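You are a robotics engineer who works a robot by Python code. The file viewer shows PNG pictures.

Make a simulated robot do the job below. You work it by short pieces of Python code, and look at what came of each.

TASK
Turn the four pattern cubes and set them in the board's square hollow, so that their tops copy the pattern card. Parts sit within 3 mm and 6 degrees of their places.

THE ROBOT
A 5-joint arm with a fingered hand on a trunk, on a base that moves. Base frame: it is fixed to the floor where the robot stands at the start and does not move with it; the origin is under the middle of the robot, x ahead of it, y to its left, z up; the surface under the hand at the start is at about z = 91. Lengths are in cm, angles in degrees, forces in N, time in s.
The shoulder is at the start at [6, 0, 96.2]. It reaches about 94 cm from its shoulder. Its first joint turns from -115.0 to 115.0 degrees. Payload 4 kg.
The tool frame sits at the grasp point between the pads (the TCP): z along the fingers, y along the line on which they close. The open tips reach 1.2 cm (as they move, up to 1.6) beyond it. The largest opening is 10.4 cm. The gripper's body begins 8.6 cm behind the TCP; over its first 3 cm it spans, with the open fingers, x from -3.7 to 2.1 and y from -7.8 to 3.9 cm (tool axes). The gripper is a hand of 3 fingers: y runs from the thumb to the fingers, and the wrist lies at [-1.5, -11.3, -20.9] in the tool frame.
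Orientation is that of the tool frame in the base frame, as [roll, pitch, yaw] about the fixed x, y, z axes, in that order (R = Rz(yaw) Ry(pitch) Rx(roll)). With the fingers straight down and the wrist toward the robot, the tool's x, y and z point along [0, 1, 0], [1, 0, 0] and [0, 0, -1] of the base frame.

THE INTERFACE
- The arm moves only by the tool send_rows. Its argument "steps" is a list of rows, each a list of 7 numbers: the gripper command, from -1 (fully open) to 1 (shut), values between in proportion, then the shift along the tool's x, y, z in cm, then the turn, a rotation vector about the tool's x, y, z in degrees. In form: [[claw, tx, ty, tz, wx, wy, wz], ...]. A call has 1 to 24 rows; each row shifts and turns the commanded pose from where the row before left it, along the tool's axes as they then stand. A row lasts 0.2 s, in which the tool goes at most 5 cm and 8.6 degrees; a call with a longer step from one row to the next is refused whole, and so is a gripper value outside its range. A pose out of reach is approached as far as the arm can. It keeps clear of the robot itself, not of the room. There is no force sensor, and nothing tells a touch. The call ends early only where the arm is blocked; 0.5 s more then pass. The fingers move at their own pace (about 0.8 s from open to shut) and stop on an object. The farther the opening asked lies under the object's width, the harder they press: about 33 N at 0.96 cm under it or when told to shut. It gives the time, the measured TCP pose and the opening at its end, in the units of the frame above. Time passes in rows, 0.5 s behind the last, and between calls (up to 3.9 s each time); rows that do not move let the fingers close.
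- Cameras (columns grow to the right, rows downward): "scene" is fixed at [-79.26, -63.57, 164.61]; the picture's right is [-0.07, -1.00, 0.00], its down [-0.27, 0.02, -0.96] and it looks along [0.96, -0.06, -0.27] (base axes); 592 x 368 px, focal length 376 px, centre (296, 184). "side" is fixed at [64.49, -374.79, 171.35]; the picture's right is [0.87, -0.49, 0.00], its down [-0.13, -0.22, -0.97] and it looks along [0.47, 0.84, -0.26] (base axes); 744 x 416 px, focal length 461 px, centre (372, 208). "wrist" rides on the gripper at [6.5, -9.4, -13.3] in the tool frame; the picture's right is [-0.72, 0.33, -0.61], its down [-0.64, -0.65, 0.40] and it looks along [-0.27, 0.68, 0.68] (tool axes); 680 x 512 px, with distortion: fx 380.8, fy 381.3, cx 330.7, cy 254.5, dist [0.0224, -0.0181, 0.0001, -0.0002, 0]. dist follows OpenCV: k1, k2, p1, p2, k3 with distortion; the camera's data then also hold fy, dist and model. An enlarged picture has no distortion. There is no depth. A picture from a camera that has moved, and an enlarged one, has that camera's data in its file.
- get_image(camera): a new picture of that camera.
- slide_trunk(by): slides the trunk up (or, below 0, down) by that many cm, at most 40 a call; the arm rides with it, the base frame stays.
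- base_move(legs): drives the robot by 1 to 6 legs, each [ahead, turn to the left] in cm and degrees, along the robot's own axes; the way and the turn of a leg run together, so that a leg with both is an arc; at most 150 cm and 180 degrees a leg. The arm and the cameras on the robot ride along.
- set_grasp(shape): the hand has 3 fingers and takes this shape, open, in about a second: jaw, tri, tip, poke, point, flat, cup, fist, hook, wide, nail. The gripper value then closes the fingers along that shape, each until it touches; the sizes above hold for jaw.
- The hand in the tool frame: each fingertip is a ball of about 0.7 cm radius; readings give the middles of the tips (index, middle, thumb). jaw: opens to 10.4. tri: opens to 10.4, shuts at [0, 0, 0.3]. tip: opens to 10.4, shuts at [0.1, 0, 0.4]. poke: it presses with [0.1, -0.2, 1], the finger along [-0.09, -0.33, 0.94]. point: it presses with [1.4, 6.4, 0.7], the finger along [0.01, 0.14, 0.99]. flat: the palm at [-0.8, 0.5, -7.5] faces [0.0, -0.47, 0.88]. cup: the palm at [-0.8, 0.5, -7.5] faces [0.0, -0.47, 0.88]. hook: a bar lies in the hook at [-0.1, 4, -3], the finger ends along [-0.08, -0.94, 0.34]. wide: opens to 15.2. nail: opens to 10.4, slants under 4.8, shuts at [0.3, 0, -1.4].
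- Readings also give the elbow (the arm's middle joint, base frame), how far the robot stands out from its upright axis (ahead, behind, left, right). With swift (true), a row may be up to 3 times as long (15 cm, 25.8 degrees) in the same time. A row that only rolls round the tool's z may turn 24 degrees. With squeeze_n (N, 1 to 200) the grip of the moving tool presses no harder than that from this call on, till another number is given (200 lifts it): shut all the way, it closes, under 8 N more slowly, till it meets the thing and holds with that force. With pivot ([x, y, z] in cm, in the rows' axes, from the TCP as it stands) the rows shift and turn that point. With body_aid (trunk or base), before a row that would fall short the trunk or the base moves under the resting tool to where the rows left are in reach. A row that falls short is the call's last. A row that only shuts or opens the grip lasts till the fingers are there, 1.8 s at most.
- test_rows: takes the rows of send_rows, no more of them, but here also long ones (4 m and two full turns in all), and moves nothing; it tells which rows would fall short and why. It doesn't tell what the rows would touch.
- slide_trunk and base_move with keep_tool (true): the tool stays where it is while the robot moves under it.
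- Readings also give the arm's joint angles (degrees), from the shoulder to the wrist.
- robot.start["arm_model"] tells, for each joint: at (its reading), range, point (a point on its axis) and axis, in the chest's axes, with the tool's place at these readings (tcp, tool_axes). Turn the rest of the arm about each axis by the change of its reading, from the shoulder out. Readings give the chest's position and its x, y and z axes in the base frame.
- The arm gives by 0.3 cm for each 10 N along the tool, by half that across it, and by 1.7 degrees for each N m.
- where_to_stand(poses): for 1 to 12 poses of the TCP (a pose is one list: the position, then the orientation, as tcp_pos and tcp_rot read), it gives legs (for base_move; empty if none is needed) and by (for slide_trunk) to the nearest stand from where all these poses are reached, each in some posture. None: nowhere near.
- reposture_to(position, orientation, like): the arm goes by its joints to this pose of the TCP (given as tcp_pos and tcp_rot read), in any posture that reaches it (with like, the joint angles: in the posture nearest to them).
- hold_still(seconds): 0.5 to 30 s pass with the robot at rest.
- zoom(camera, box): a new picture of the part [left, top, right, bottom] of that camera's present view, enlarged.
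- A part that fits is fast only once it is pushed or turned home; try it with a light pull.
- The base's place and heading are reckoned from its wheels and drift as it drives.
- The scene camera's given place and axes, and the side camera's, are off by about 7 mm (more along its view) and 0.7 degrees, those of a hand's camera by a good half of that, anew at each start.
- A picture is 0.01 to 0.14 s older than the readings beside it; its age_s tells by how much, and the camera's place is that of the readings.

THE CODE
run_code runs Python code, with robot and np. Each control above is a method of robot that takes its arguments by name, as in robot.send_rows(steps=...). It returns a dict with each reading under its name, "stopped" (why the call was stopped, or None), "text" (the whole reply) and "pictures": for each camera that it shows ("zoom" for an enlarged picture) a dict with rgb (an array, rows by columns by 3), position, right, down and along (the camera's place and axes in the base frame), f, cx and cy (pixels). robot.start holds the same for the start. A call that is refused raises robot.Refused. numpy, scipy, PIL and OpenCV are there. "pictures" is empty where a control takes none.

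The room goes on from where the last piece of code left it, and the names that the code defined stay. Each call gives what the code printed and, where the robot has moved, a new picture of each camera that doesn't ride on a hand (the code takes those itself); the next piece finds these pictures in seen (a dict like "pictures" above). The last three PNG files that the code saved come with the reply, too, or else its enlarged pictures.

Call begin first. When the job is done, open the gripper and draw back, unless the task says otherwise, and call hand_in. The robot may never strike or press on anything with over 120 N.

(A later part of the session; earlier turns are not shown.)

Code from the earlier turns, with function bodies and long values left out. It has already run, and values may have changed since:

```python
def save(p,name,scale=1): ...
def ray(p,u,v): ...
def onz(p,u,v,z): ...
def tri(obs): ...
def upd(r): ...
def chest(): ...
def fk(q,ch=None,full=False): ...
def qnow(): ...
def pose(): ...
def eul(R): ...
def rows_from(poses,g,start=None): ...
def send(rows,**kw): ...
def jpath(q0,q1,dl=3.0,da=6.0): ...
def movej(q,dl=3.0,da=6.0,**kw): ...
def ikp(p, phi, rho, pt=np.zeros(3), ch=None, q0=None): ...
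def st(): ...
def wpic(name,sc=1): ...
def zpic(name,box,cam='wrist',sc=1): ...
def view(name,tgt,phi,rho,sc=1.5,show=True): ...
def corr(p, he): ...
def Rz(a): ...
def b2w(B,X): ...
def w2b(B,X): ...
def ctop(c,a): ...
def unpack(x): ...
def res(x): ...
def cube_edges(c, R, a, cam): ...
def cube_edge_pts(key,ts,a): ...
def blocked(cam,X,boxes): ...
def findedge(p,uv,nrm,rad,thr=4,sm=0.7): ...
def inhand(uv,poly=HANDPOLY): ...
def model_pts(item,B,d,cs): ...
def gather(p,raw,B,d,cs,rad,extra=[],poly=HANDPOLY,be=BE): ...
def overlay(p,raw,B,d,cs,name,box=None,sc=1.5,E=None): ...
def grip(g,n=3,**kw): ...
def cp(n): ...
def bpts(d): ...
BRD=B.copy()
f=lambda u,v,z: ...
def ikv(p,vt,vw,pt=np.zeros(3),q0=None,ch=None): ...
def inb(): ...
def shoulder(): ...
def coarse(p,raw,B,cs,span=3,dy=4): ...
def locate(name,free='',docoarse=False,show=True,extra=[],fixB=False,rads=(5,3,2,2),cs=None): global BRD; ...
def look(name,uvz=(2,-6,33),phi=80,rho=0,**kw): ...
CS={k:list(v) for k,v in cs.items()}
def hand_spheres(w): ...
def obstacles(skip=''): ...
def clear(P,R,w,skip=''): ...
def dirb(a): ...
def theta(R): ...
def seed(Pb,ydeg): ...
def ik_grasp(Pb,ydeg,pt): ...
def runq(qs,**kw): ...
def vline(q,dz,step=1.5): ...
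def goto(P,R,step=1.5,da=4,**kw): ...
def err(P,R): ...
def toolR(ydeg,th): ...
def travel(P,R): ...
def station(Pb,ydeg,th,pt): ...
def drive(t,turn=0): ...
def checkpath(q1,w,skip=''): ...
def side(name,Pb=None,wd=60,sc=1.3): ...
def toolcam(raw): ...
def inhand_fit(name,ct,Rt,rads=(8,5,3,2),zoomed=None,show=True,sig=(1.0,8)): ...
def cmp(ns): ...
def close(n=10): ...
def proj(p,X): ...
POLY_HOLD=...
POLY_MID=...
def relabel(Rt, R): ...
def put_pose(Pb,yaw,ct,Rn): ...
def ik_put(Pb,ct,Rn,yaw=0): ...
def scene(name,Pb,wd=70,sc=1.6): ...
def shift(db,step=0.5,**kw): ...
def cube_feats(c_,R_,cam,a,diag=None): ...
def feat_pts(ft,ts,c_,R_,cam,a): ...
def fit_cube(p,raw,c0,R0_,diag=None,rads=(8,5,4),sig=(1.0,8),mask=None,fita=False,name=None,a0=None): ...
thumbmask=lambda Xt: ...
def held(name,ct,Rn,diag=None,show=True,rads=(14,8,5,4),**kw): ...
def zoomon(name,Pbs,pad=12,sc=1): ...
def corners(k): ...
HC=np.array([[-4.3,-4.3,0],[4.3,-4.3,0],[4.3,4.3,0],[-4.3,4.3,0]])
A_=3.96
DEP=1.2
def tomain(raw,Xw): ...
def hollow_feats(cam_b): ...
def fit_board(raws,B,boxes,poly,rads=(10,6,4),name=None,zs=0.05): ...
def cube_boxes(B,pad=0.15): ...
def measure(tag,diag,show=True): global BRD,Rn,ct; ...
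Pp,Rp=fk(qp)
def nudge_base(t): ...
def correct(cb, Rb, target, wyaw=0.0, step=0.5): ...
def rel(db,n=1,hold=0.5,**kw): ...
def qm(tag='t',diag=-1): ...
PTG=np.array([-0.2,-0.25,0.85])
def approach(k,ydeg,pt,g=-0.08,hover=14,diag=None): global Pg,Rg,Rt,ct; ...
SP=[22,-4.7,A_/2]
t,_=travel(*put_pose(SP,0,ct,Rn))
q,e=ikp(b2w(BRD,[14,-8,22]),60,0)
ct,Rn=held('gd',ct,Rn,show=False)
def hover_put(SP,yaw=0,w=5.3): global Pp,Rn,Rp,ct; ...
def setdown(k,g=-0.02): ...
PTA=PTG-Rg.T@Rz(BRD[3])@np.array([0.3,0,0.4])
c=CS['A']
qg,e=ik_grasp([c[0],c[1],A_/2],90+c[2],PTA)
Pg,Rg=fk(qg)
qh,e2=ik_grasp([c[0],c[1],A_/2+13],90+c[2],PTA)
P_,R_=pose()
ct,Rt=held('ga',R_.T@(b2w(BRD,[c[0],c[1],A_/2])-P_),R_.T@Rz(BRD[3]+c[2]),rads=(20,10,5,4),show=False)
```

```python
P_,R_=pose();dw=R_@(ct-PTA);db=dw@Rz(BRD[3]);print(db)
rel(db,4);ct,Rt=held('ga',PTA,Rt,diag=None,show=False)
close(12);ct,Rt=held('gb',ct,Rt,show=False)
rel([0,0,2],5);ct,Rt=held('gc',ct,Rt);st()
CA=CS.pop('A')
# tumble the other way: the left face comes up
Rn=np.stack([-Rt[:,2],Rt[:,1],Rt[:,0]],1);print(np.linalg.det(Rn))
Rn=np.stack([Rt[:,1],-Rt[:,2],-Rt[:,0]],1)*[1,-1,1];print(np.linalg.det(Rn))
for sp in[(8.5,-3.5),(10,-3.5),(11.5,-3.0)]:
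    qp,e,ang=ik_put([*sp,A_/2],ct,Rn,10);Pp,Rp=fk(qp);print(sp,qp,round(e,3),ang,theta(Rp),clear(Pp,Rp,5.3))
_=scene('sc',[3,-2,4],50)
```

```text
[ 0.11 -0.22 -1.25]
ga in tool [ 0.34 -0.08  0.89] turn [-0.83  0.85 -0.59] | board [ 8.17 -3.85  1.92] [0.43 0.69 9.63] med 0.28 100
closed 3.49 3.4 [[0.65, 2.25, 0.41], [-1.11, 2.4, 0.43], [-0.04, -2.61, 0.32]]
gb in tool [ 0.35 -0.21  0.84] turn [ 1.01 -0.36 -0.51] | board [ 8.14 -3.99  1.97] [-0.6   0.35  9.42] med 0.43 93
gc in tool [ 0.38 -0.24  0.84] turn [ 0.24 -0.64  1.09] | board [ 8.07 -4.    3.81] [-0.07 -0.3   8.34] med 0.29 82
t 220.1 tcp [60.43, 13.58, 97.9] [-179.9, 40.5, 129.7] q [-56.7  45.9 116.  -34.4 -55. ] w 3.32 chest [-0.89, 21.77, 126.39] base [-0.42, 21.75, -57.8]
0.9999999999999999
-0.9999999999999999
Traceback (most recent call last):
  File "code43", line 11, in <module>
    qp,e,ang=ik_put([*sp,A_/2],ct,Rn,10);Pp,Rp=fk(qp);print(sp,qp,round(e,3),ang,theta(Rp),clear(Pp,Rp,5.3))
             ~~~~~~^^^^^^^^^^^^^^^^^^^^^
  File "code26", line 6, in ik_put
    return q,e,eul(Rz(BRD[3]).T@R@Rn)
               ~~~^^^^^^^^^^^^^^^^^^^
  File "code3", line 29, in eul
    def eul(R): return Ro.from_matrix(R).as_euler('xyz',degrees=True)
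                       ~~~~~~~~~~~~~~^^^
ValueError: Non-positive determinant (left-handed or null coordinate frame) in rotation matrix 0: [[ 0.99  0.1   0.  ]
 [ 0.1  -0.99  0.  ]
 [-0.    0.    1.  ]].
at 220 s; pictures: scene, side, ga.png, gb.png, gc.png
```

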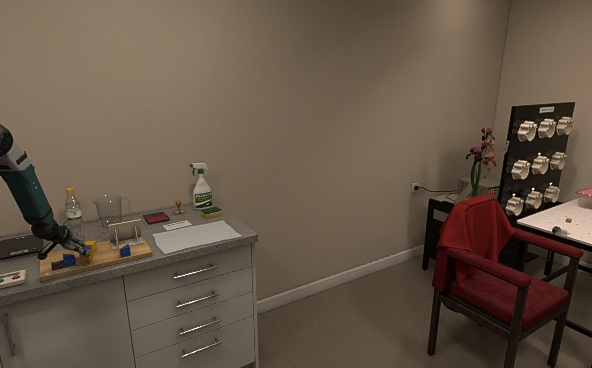

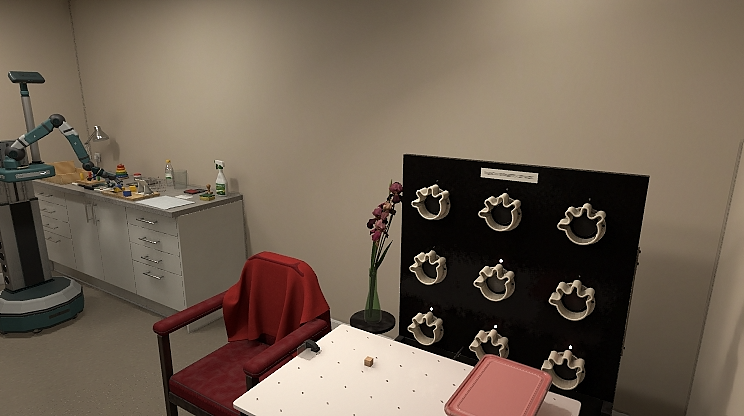

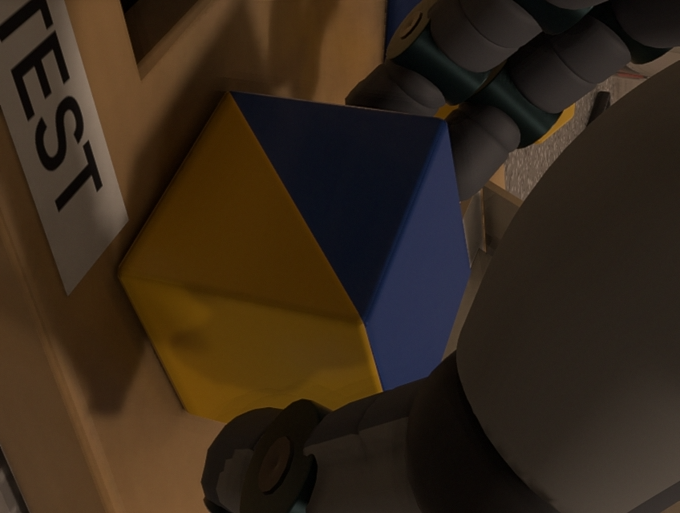

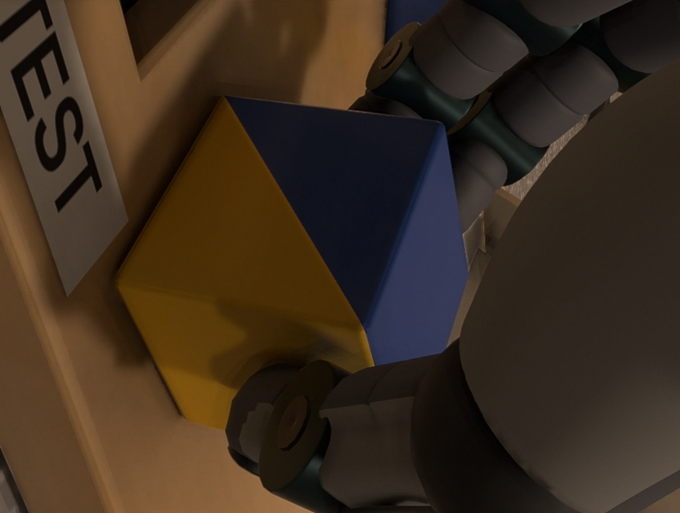

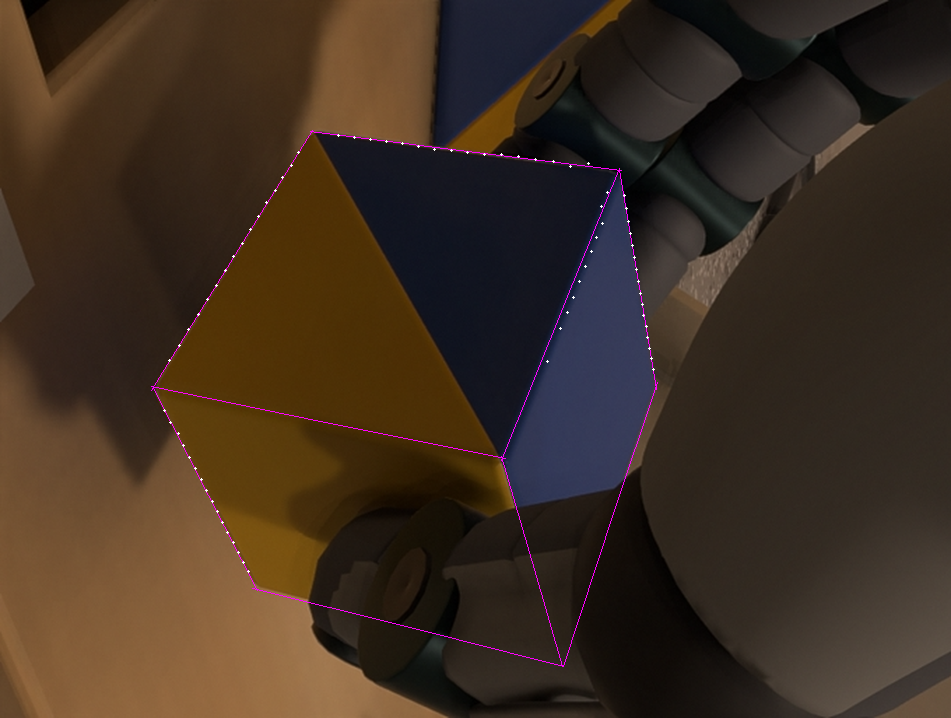

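```python
Rn=np.stack([Rt[:,1],-Rt[:,2],-Rt[:,0]],1);print(np.linalg.det(Rn))
for sp in[(8.5,-3.5),(10,-3.5),(11.5,-3.0)]:
    qp,e,ang=ik_put([*sp,A_/2],ct,Rn,10);Pp,Rp=fk(qp);print(sp,qp,round(e,3),ang,theta(Rp),clear(Pp,Rp,5.3))
rel([0,0,13],9,0);ct,Rn=held('gd',ct,Rn,1,show=False)
SP=[11,-3.3,A_/2]
hover_put(SP,10)
_=scene('sc',np.add(SP,[0,0,3]))
```

```text
0.9999999999999999
(8.5, -3.5) [-49.79  55.66 117.37 -52.3   62.68] 0.0 [-0.    0.    5.97] 49.79558310882166 {'board': (0.41, 'middle'), 'counter': (2.41, 'middle')}
(10, -3.5) [-48.67  56.01 115.76 -51.04  62.68] 0.0 [0.   0.   4.85] 49.79558310882286 {'C': (2.84, 'middle'), 'board': (0.41, 'middle'), 'counter': (2.41, 'middle')}
(11.5, -3.0) [-47.89  56.59 113.3  -49.16  62.68] 0.0 [0.   0.   4.07] 49.79558310882288 {'C': (1.36, 'middle'), 'board': (0.41, 'middle'), 'counter': (2.41, 'middle')}
gd in tool [ 0.36 -0.22  0.86] turn [-0.73  0.84 -0.7 ] | board [ 8.22 -3.95 17.03] [-89.55  -0.03  99.45] med 0.24 108
put [-48.08  55.67 114.24 -47.86  62.82] 0.0 [ 0.   -0.    4.09] theta 49.0 {'C': (1.87, 'middle'), 'board': (0.39, 'middle'), 'counter': (2.39, 'middle')}
hover [-48.08  31.62 122.1  -31.68  62.82] 0.0 {}
Traceback (most recent call last):
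  File "code44", line 7, in <module>
    hover_put(SP,10)
    ~~~~~~~~~^^^^^^^
  File "code40", line 15, in hover_put
    assert e<0.05 and e2<0.05 and min([v[0] for v in cl.values()]+[9])>0.4 and min([v[0] for v in cp_.values()]+[9])>1.0
           ^^^^^^^^^^^^^^^^^^^^^^^^^^^^^^^^^^^^^^^^^^^^^^^^^^^^^^^^^^^^^^^^^^^^^^^^^^^^^^^^^^^^^^^^^^^^^^^^^^^^^^^^^^^^^
AssertionError
at 222 s; pictures: scene, side, gd.png
```

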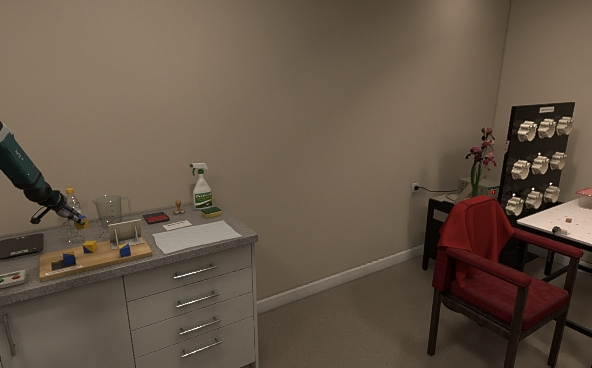

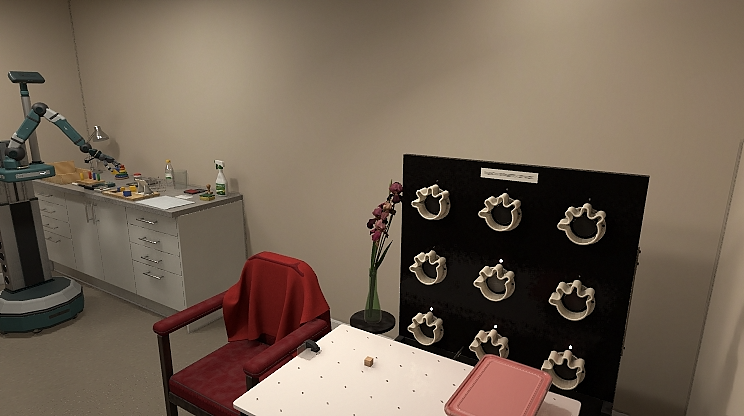

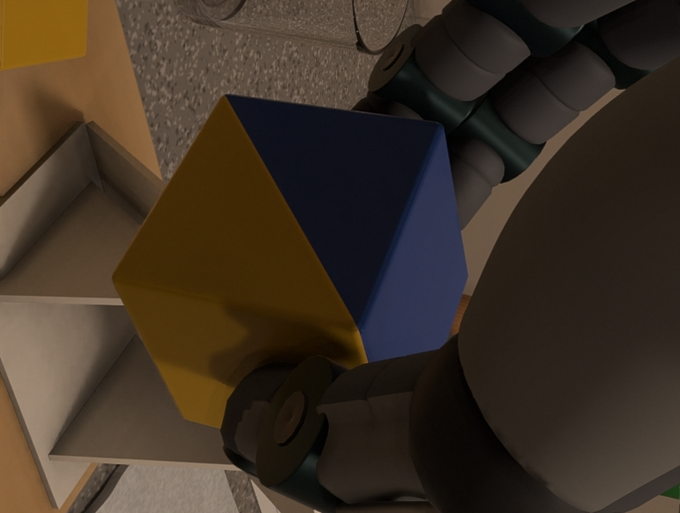

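```python
def hover_put(SP,yaw=0,w=5.3,diag=None,m=0.3):
    global Pp,Rp,ct,Rn
    qp,e,ang=ik_put(SP,ct,Rn,yaw);Pp,Rp=fk(qp);cl=clear(Pp,Rp,w);print('put',qp,round(e,3),ang,'theta',round(theta(Rp),1),cl)
    qh,e2,ang=ik_put(np.add(SP,[0,0,15]),ct,Rn,yaw);cp_=checkpath(qh,4);print('hover',qh,round(e2,3),cp_)
    assert e<0.05 and e2<0.05 and min([v[0] for v in cl.values()]+[9])>m and min([v[0] for v in cp_.values()]+[9])>1.0
    r=movej(qh,da=5);assert not r['stopped']
    r=goto(Pp+[0,0,2],Rp);upd(robot.hold_still(seconds=0.5));print(err(Pp+[0,0,2],Rp))
    ct,Rn=held('pa',ct,Rn,diag)
SP=[10.5,-3.3,A_/2]
hover_put(SP,10,diag=1)
_=scene('sc',np.add(SP,[0,0,3]));_=side('sd',SP,34)
```

```text
put [-48.44  55.53 114.8  -48.29  62.82] 0.0 [-0.   -0.    4.45] theta 49.0 {'C': (2.34, 'middle'), 'board': (0.39, 'middle'), 'counter': (2.39, 'middle')}
hover [-48.44  31.34 122.69 -31.99  62.82] 0.0 {}
(array([0.02, 0.01, 0.19]), array([ 0.06, -0.17,  0.15]))
pa in tool [ 0.35 -0.21  0.88] turn [-0.13 -0.31 -0.2 ] | board [10.52 -3.29  4.15] [-0.26 -0.41  4.64] med 0.16 103
at 231 s; pictures: scene, side, pa.png, sc.png, sd.png
```

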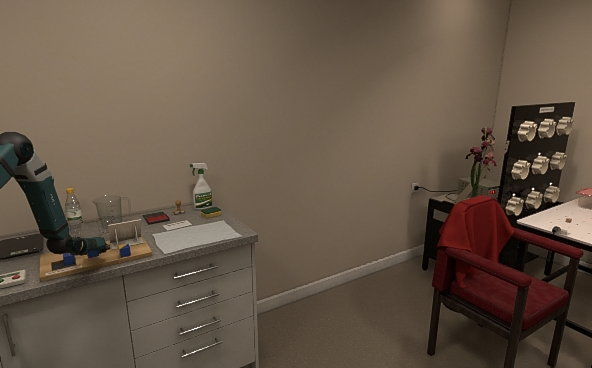

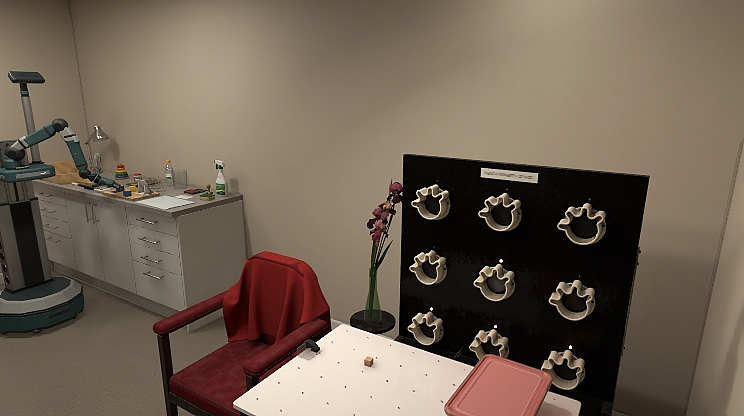

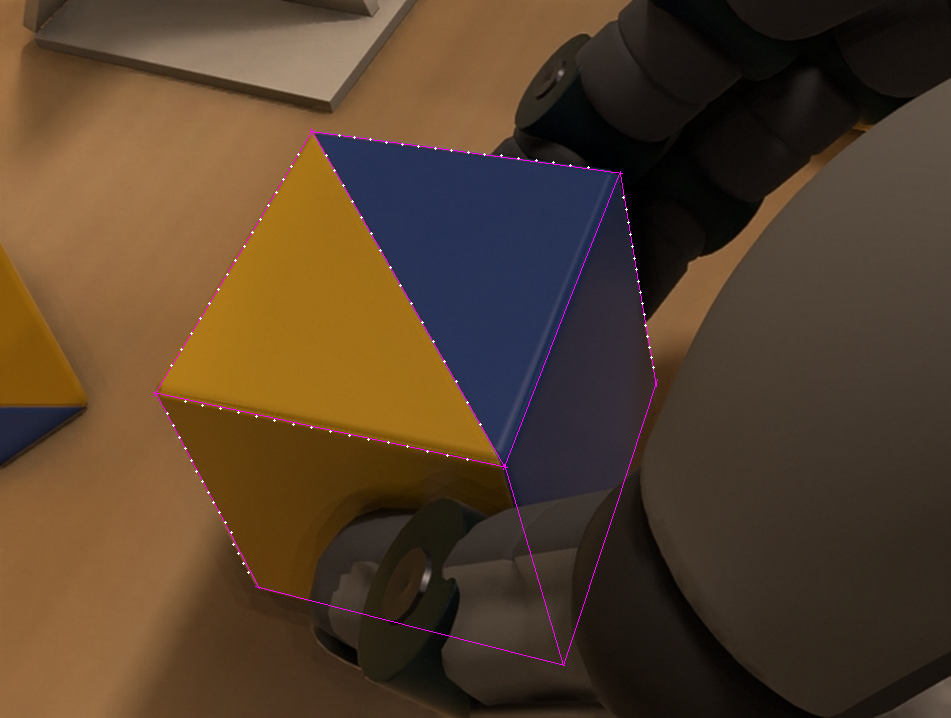

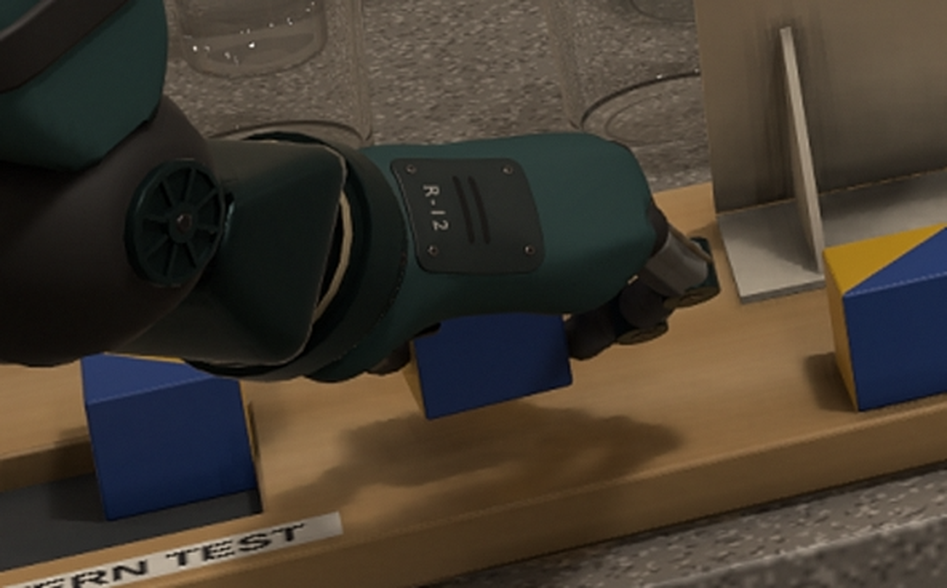

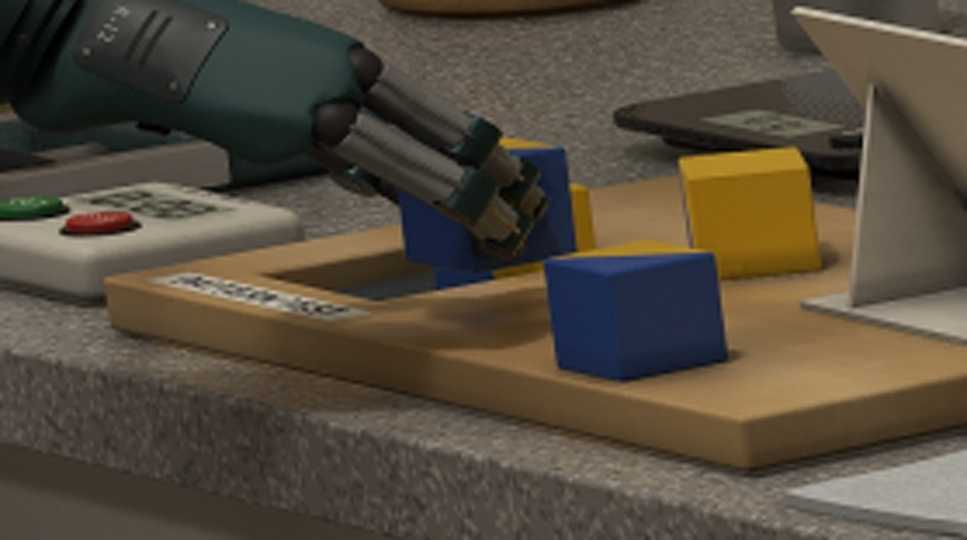

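```python
setdown('A');shift([0,-1,12],2)
HANDPOLY=POLY_MID
look('l12',(6,-8,33),76,0,free='AC',show=False);inb()
q,e=ikp(b2w(BRD,[-22,-9,22]),60,0);print(q,checkpath(q,5.3));movej(q)
PTV=np.array([-0.2,-0.25,0.35+A_/2-0.65])
c=CS['C'];t=station([c[0],c[1],A_/2],90+c[2],0,PTV);print(t)
drive(t[0])
look('l13',(14,-7,33),78,0,docoarse=True,free='AC');inb()
c=CS['C'];print(station([c[0],c[1],A_/2],90+c[2],0,PTV))
```

```text
pb in tool [ 0.38 -0.25  0.82] turn [0.53 0.72 0.07] | board [10.31 -3.24  2.05] [ 0.46 -0.01  4.99] med 0.4 87
pc in tool [ 0.4  -0.26  0.79] turn [ 0.05 -0.05 -0.07] | board [10.31 -3.23  2.05] [0.42 0.1  5.12] med 0.43 90
l12 B [ 59.75  22.12  93.17 -59.29] dB [ 0.05 -0.09 -0.04 -0.14] dv [ 0.02 -0.   -0.04 -0.09 -0.04 -0.03] med 0.13 n 177 {'A': [10.33, -3.2, 4.49], 'C': [21.82, -4.84, -0.13]}
base in board [-30.41 -51.92] heading 1.49 shoulder [-24.67 -52.14  33.22] tcp [13.22 -9.96 17.27]
[-82.94   5.29 129.89  14.82   0.  ] {}
(np.float64(47.70794634276347), np.float64(34.95245085916094))
base in board [ 18.3  -51.14] heading 1.49 shoulder [ 24.62 -51.05  33.3 ] tcp [27.24 -7.97 22.16]
l13 B [ 59.38  22.18  93.19 -58.93] dB [-0.37  0.06  0.01  0.35] dv [ 0.01 -0.   -0.03  0.04 -0.15  0.03] med 0.17 n 225 {'A': [10.34, -3.22, 4.6], 'C': [21.85, -4.89, -0.67]}
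base in board [ 18.6  -51.07] heading 1.13 shoulder [ 24.31 -50.85  33.25] tcp [20.32 -3.77 16.72]
(np.float64(-1.679386352594845), np.float64(34.89201389785733))
at 249 s; pictures: scene, side, pc.png, l12.png, l13.png
```

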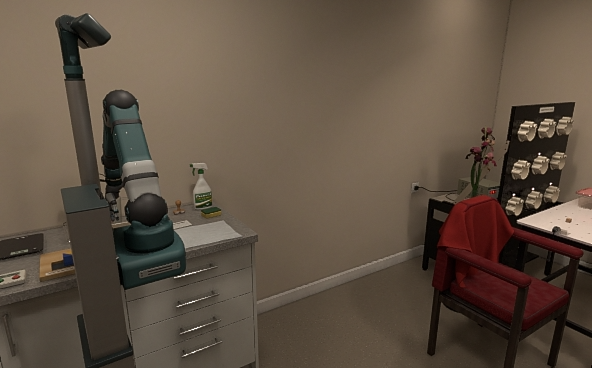

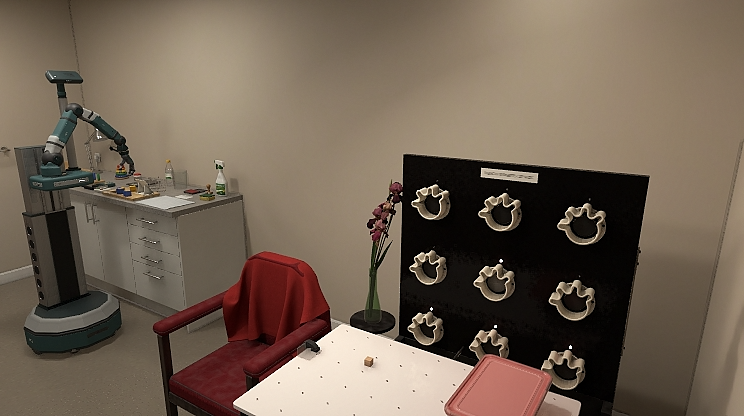

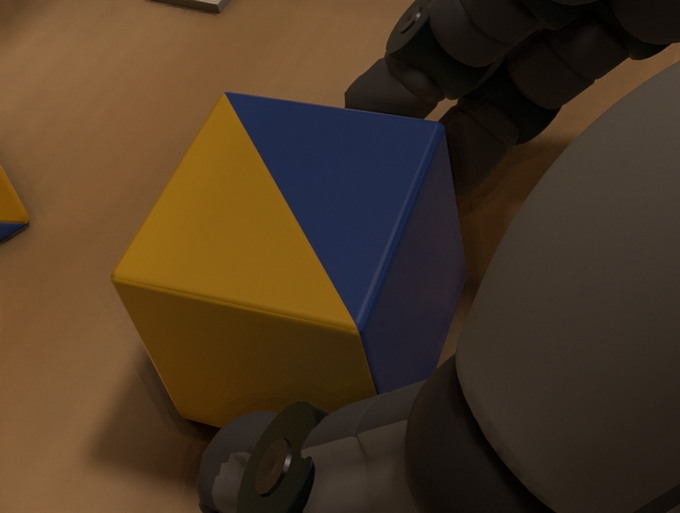

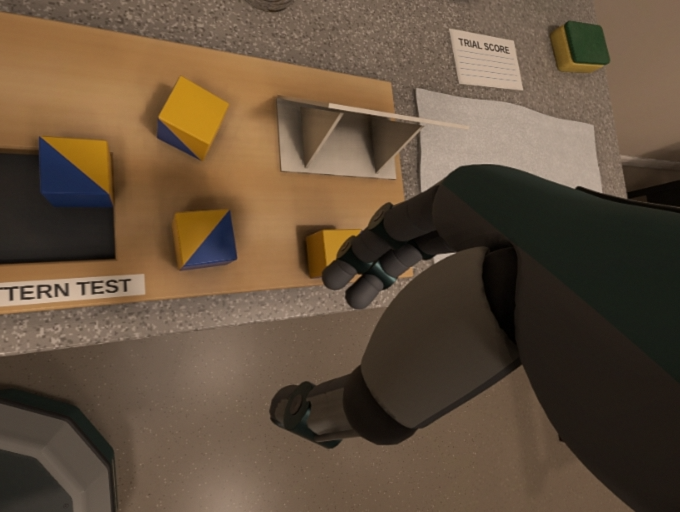

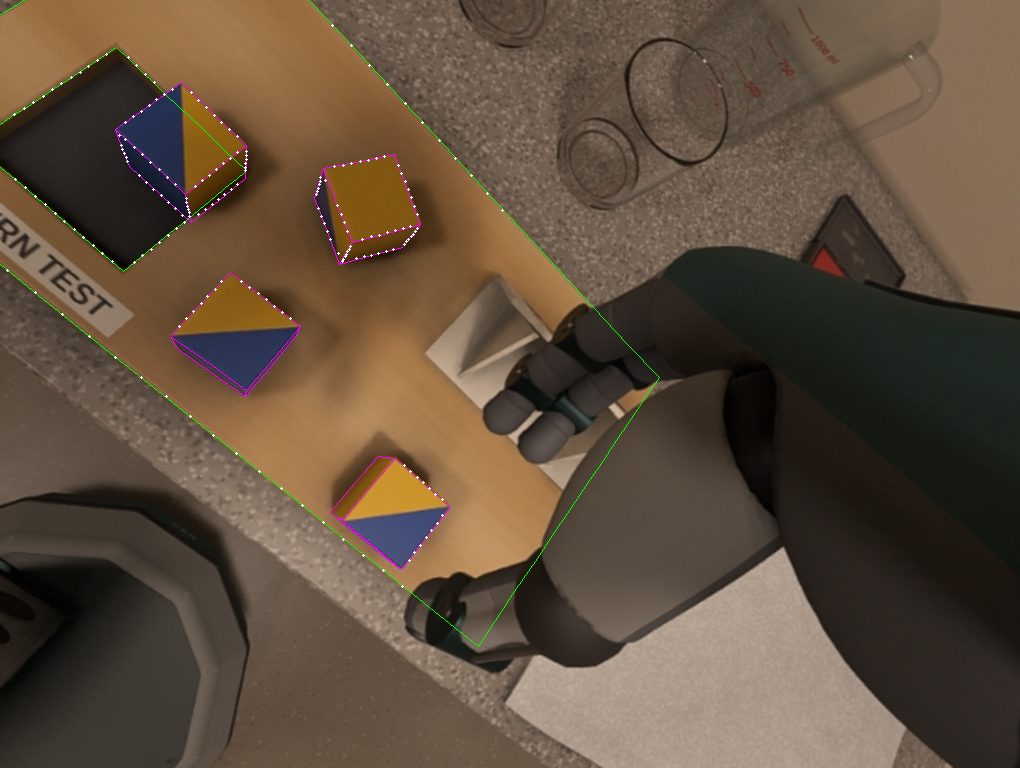

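```python
PTV=np.array([-0.2,-0.25,1.9])
approach('C',90-0.4,PTV,g=-0.02,hover=13,diag=1);Rn=Rt
P_,R_=pose();db=(R_@(ct-PTV))@Rz(BRD[3]);print(db);rel(db,1)
ct,Rn=held('ga',PTV,Rn,1,show=False)
close(10);ct,Rn=held('gb',ct,Rn,1,show=False)
rel([0,0,1],4,2);ct,Rn=held('gc',ct,Rn,1);st()
_=side('sd',wd=24)
```

```text
grasp [-89.95  36.23 130.48 -23.72   2.02] 0.0 theta 1.2 {'board': (2.71, 'middle'), 'card': (1.79, 'index')}
hover [-89.95  14.42 131.88  -3.3    2.01] 0.0 {}
(array([ 0.1 ,  0.17, -0.06]), array([-0.  , -0.01,  0.03]))
(array([-0.14, -0.03,  0.04]), array([0.1 , 0.09, 0.13]))
ga in tool [-0.33 -0.2   1.91] turn [-0.12 -0.05 -0.61] | board [21.84 -4.87  2.01] [ 0.14 -0.05 -0.06] med 0.08 114
[ 0.13  0.05 -0.01]
ga in tool [-0.18 -0.23  1.9 ] turn [-0.07  0.03 -0.04] | board [21.96 -4.79  1.98] [ 0.21 -0.13 -0.12] med 0.1 117
closed 3.61 3.57 [[0.59, 2.46, 0.43], [-1.16, 2.54, 0.38], [-0.05, -2.62, 0.3]]
gb in tool [-0.2  -0.13  1.91] turn [0.47 0.37 0.7 ] | board [21.97 -4.68  1.96] [-0.27  0.24 -0.81] med 0.13 118
gc in tool [-0.24 -0.15  1.88] turn [-0.11 -0.52 -0.69] | board [21.91 -4.83  3.15] [-0.25 -0.28 -0.12] med 0.15 117
t 262.0 tcp [66.58, 1.17, 98.22] [180.0, -1.2, 120.7] q [-90.   34.4 131.  -22.4   2. ] w 3.64 chest [25.17, -19.81, 126.44] base [25.23, -20.11, -57.8]
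at 262 s; pictures: scene, side, gb.png, gc.png, sd.png
```

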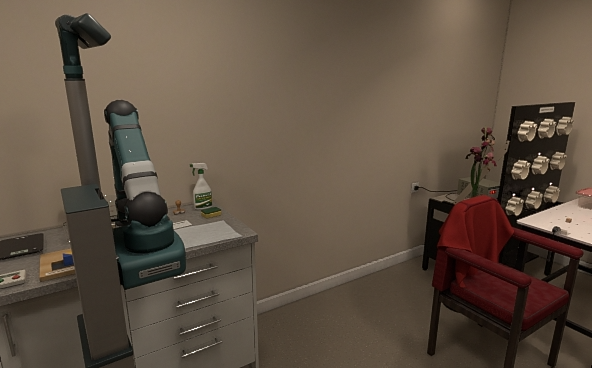

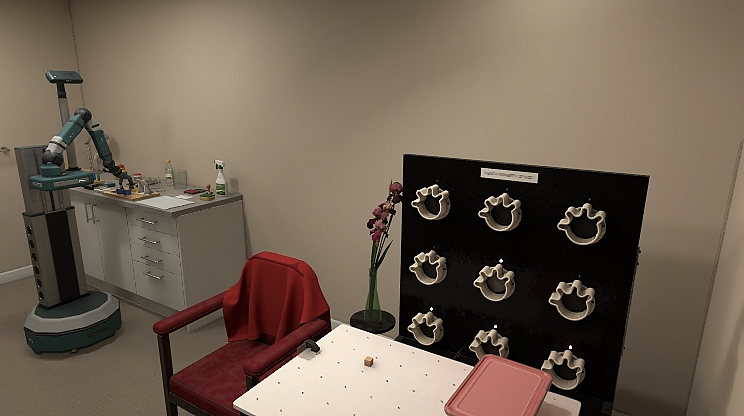

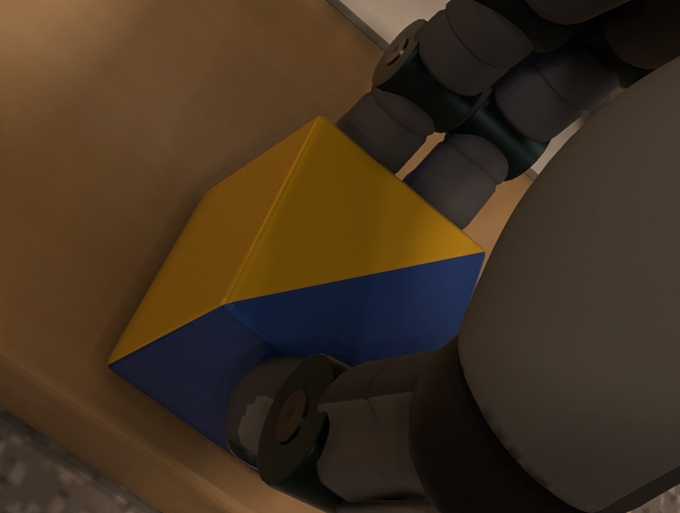

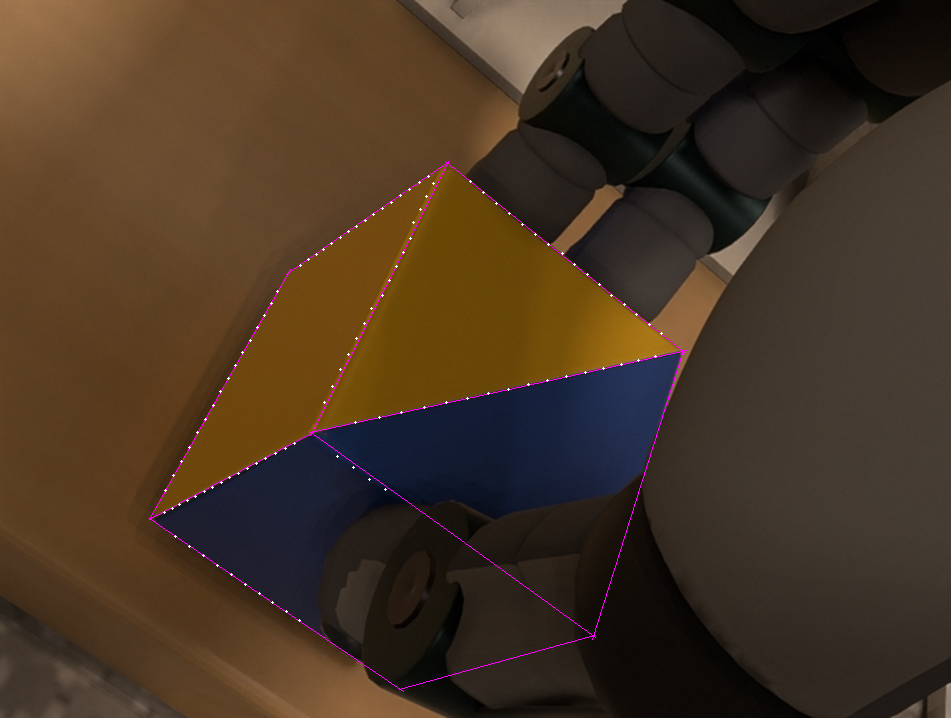

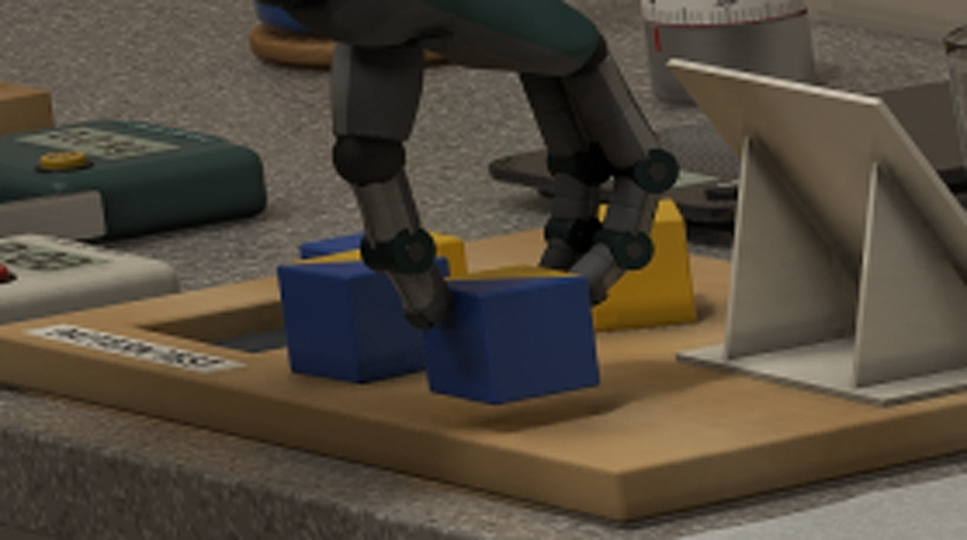

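```python
CS.pop('C')
rel([0,-1,15],10,0);st()
t=travel(*put_pose([-2,2,1],0,ct,Rn));print(t)
drive(t[0]);HANDPOLY=POLY_HOLD
look('l14',(-2,-5,31),72,0,docoarse=True,show=False);inb()
ct,Rn=held('gd',ct,Rn,1,show=False)
t=travel(*put_pose([-2,2,1],0,ct,Rn));print(t)
if abs(t[0])>0.7:
    drive(t[0]);wpic('l15');locate('l15',docoarse=True,show=False);print(travel(*put_pose([-2,2,1],0,ct,Rn)))
SP=np.array([-2.1,1.9,A_/2+3.8])
qp,e,ang=ik_put(SP,ct,Rn);Pp,Rp=fk(qp);print(qp,e,ang,clear(Pp,Rp,4))
qh,e,ang=ik_put(SP+[0,0,7],ct,Rn);print(checkpath(qh,4));movej(qh)
goto(Pp,Rp,step=1);upd(robot.hold_still(seconds=0.5));print(err(Pp,Rp))
cb,Rb,bot=measure('m8',1)
```

```text
t 264.4 tcp [65.7, 0.61, 113.17] [179.9, -1.3, 120.8] q [-90.1   8.6 132.8   1.5   2.1] w 3.57 chest [25.17, -19.81, 126.44] base [25.23, -20.11, -57.8]
(np.float64(-23.23852830266037), np.float64(42.07459405406137))
base in board [ -5.84 -51.74] heading 1.53 shoulder [  0.31 -51.39  33.19] tcp [-2.78 -6.28 19.95]
l14 B [ 59.37  22.36  93.2  -58.69] dB [-0.01  0.18  0.01  0.24] dv [ 0.01 -0.   -0.02 -0.01  0.01 -0.01] med 0.13 n 138 {}
base in board [ -5.9 -51.8] heading 1.29 shoulder [  0.32 -51.56  33.23] tcp [ 4.84 -1.43 15.29]
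gd in tool [-0.25 -0.11  1.96] turn [-0.82 -0.06  0.35] | board [ 4.98 -2.21 13.48] [-18.54  -1.4   -7.12] med 0.06 113
(np.float64(1.2248164859299109), np.float64(42.555832792578))
base in board [ -4.3  -51.51] heading 1.69 shoulder [  1.34 -51.42  33.29] tcp [ 5.88 -1.26 15.44]
l15 B [ 59.26  22.31  93.18 -58.73] dB [-0.11 -0.04 -0.01 -0.04] dv [ 0.01 -0.   -0.03  0.04 -0.01  0.02] med 0.12 n 138 {}
(np.float64(0.1351048199292443), np.float64(42.33126679002912))
[-90.59  35.77 117.33  -9.55   2.75] 4.833762212863931e-14 [-0.    0.   -0.12] {}
{}
(array([-0.29,  0.4 ,  0.06]), array([-0.14,  0.06,  0.15]))
m8 dB [ 0.01 -0.18 -0.    0.04] med 0.15 0.07 108 | ct [-0.25 -0.12  1.94] | centre [-2.44  2.25  5.77] bottom [-2.4   2.23  3.79] rpy [-0.59 -1.21 -0.12] | tcp [-2.75  2.52  7.81]
at 273 s; pictures: scene, side, l15.png, m8c.png, m8h.png
```

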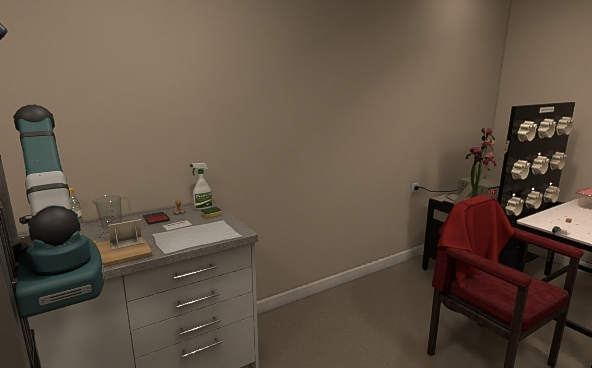

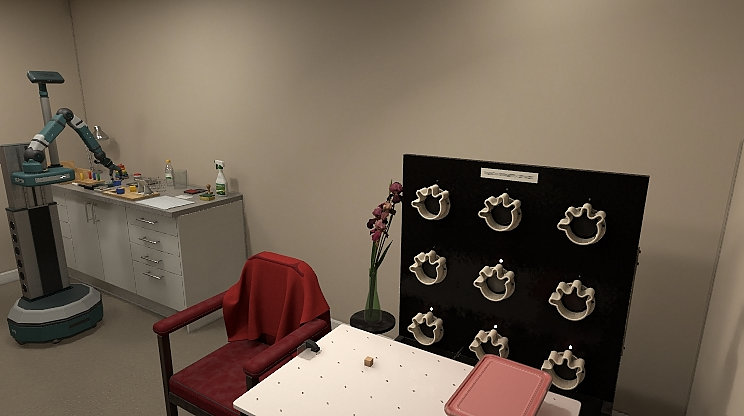

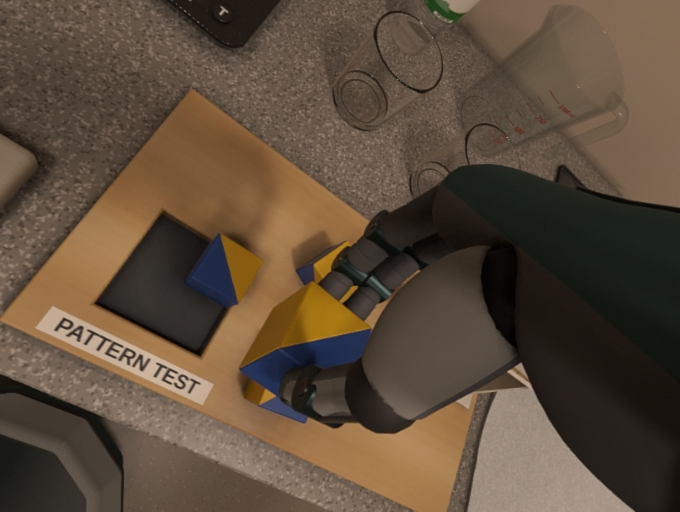

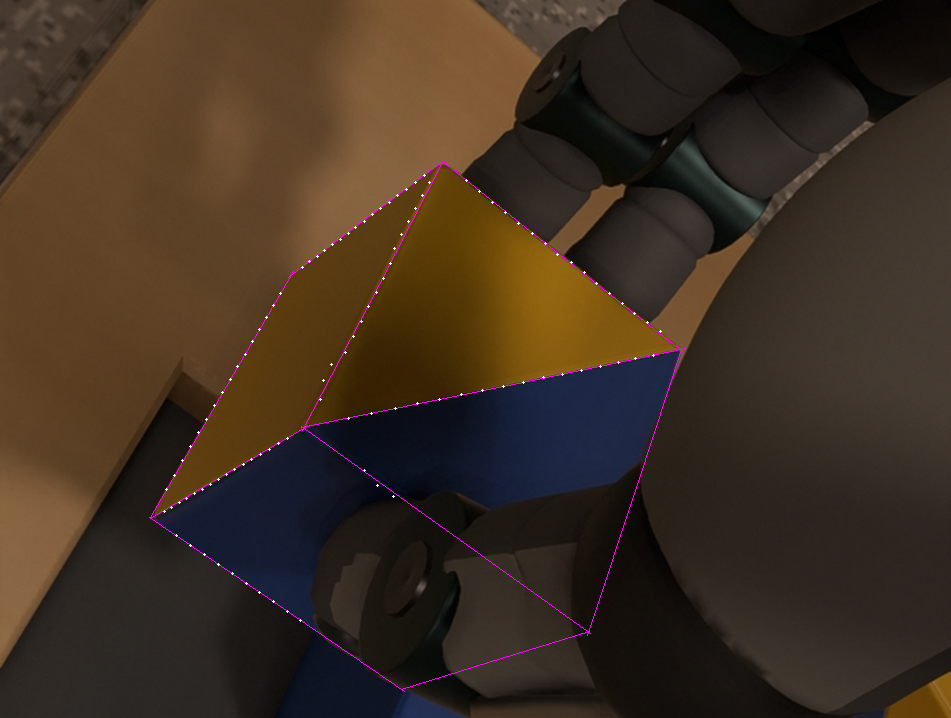

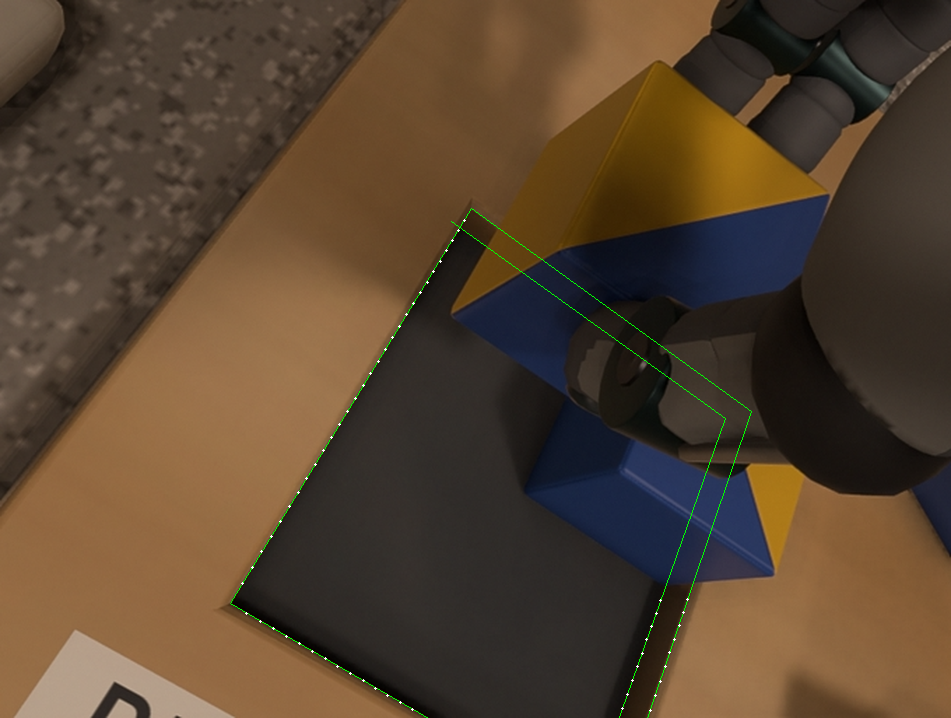

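```python
rel([0,1.9-bot[1],0.5-bot[2]],6);cb,Rb,bot=qm(diag=1);print(bot,eul(Rb),ct)
rel([-1.98-bot[0],1.9-bot[1],0],2);cb,Rb,bot=qm(diag=1);print(bot,eul(Rb),ct)
if abs(bot[0]+1.98)>0.06:
    rel([-1.98-bot[0],0,0],1);cb,Rb,bot=qm(diag=1);print(bot,eul(Rb),ct)
assert abs(bot[0]+1.98)<0.12
rel([0,0,-0.3-bot[2]],4);cb,Rb,bot=measure('m9',1)
```

```text
[-2.3   1.86  0.61] [-0.79 -1.25 -0.19] [-0.25 -0.12  1.94]
[-2.04  1.97  0.56] [-0.76 -1.24 -0.21] [-0.25 -0.12  1.94]
m9 dB [-0.05 -0.09  0.02  0.05] med 0.1 0.09 101 | ct [-0.27 -0.12  1.94] | centre [-2.06  1.95  1.62] bottom [-2.02  1.91 -0.36] rpy [-1.09 -1.08  0.42] | tcp [-2.19  2.02  3.56]
at 278 s; pictures: scene, side, th.png, m9c.png, m9h.png
```

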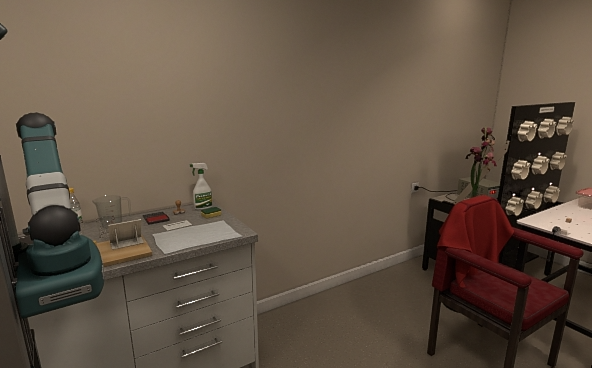

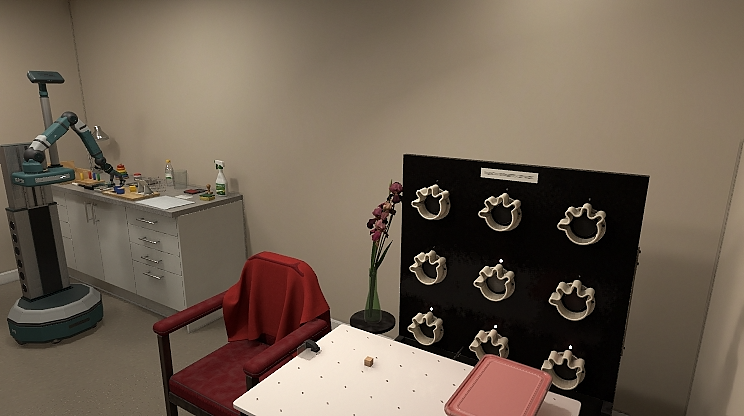

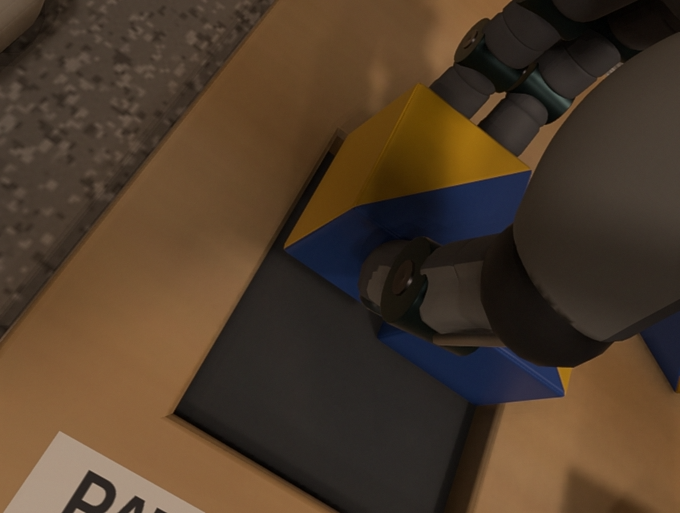

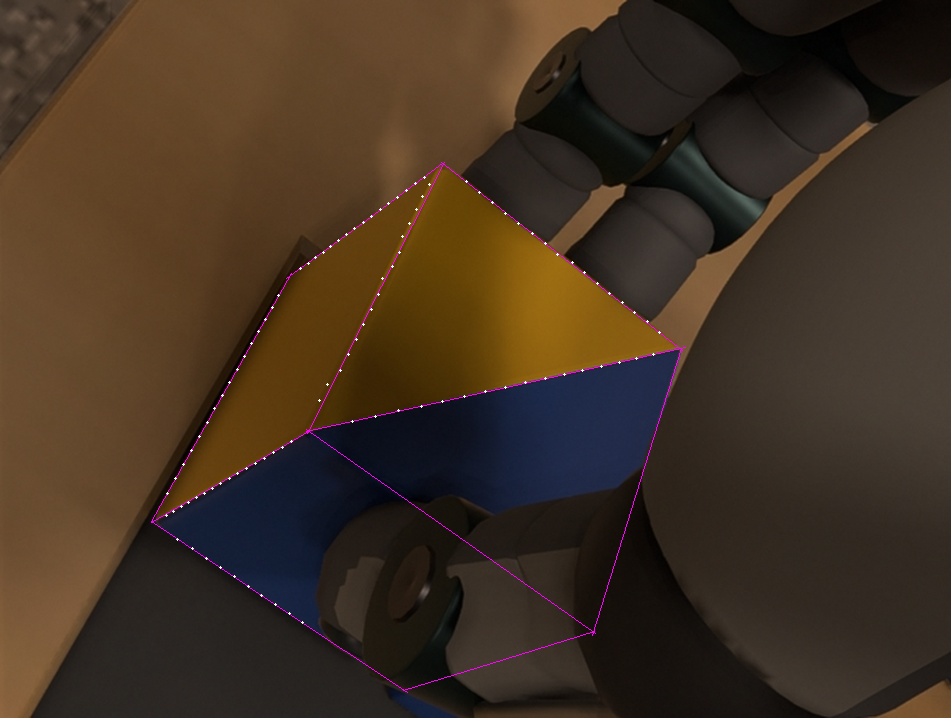

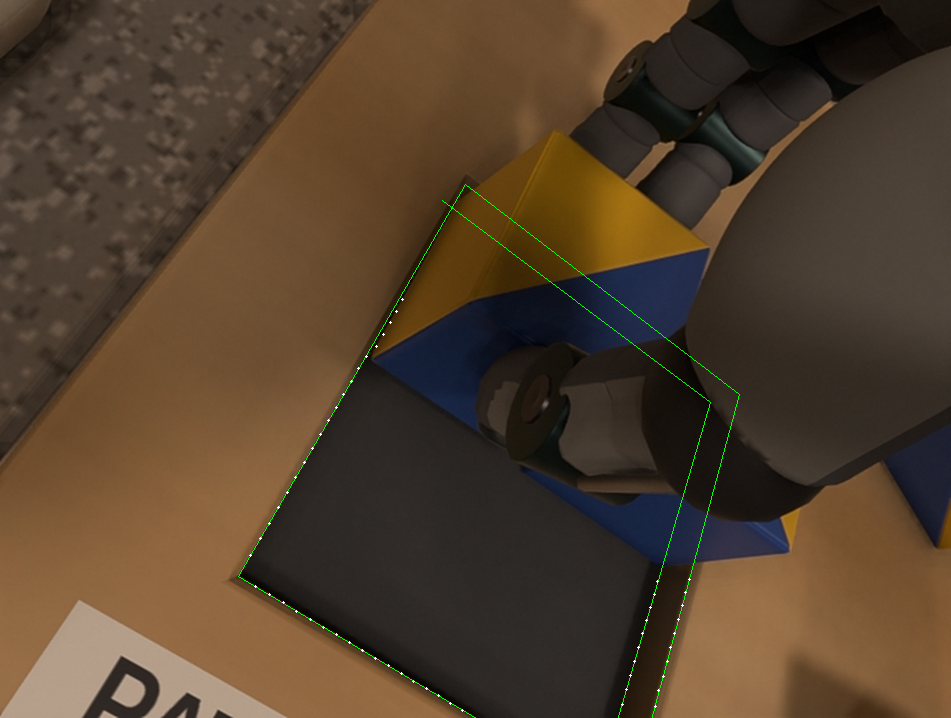

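```python
rel([0,0,-0.65],3);rel([-0.05,0.24,0],2);cb,Rb,bot=qm(diag=1);print(bot,eul(Rb),ct)
rel([0,0.04,-0.2],2);cb,Rb,bot=qm(diag=1);print(bot,eul(Rb),ct)
grip(0.05,2);robot.hold_still(seconds=0.5);st()
cb,Rb,bot=measure('m10',1,False)
CS['C']=[cb[0],cb[1],eul(Rb)[2],-DEP]
rel([0,0,3],4,0);rel([0,-3,10],5,0);st()
HANDPOLY=POLY_MID
look('l16',(1,-2,31),82,0,free='ABCD')
zoomon('z16',np.vstack([HC,HC+[0,0,2.8]]),sc=1.4);
```

```text
[-2.    2.09 -1.03] [-0.49 -2.24  0.21] [-0.28 -0.14  1.91]
[-1.96  2.14 -1.16] [-0.87 -2.76 -0.42] [-0.27 -0.16  1.91]
t 282.6 tcp [60.1, 25.35, 96.12] [-179.4, -1.7, 121.4] q [-90.6  43.3 114.9 -14.7   2.6] w 4.96 chest [12.73, -0.63, 126.47] base [13.13, -0.75, -57.0]
m10 dB [-0.01  0.02  0.02  0.12] med 0.33 0.16 106 | ct [-0.29 -0.23  1.92] | centre [-2.02  2.11  0.82] bottom [-1.95  2.12 -1.16] rpy [ 0.58 -2.05 -0.63] | tcp [-2.06  2.39  2.76]
t 285.8 tcp [57.67, 24.04, 109.15] [-179.5, -1.7, 121.4] q [-90.7  21.7 122.5  -0.6   2.7] w 4.95 chest [12.73, -0.63, 126.46] base [13.13, -0.75, -57.0]
l16 B [ 59.33  22.28  93.21 -58.8 ] dB [ 0.18 -0.07 -0.15 -0.34] dv [ 0.   -0.   -0.01 -0.12 -0.03 -0.03] med 0.1 n 204 {'A': [10.33, -3.24, 3.25], 'B': [10.11, 6.52, -25.81], 'C': [-2.12, 2.13, 0.46, -1.2], 'D': [2.12, 2.13, -0.08, -1.2]}
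at 287 s; pictures: scene, side, m10h.png, l16.png, z16.png
```

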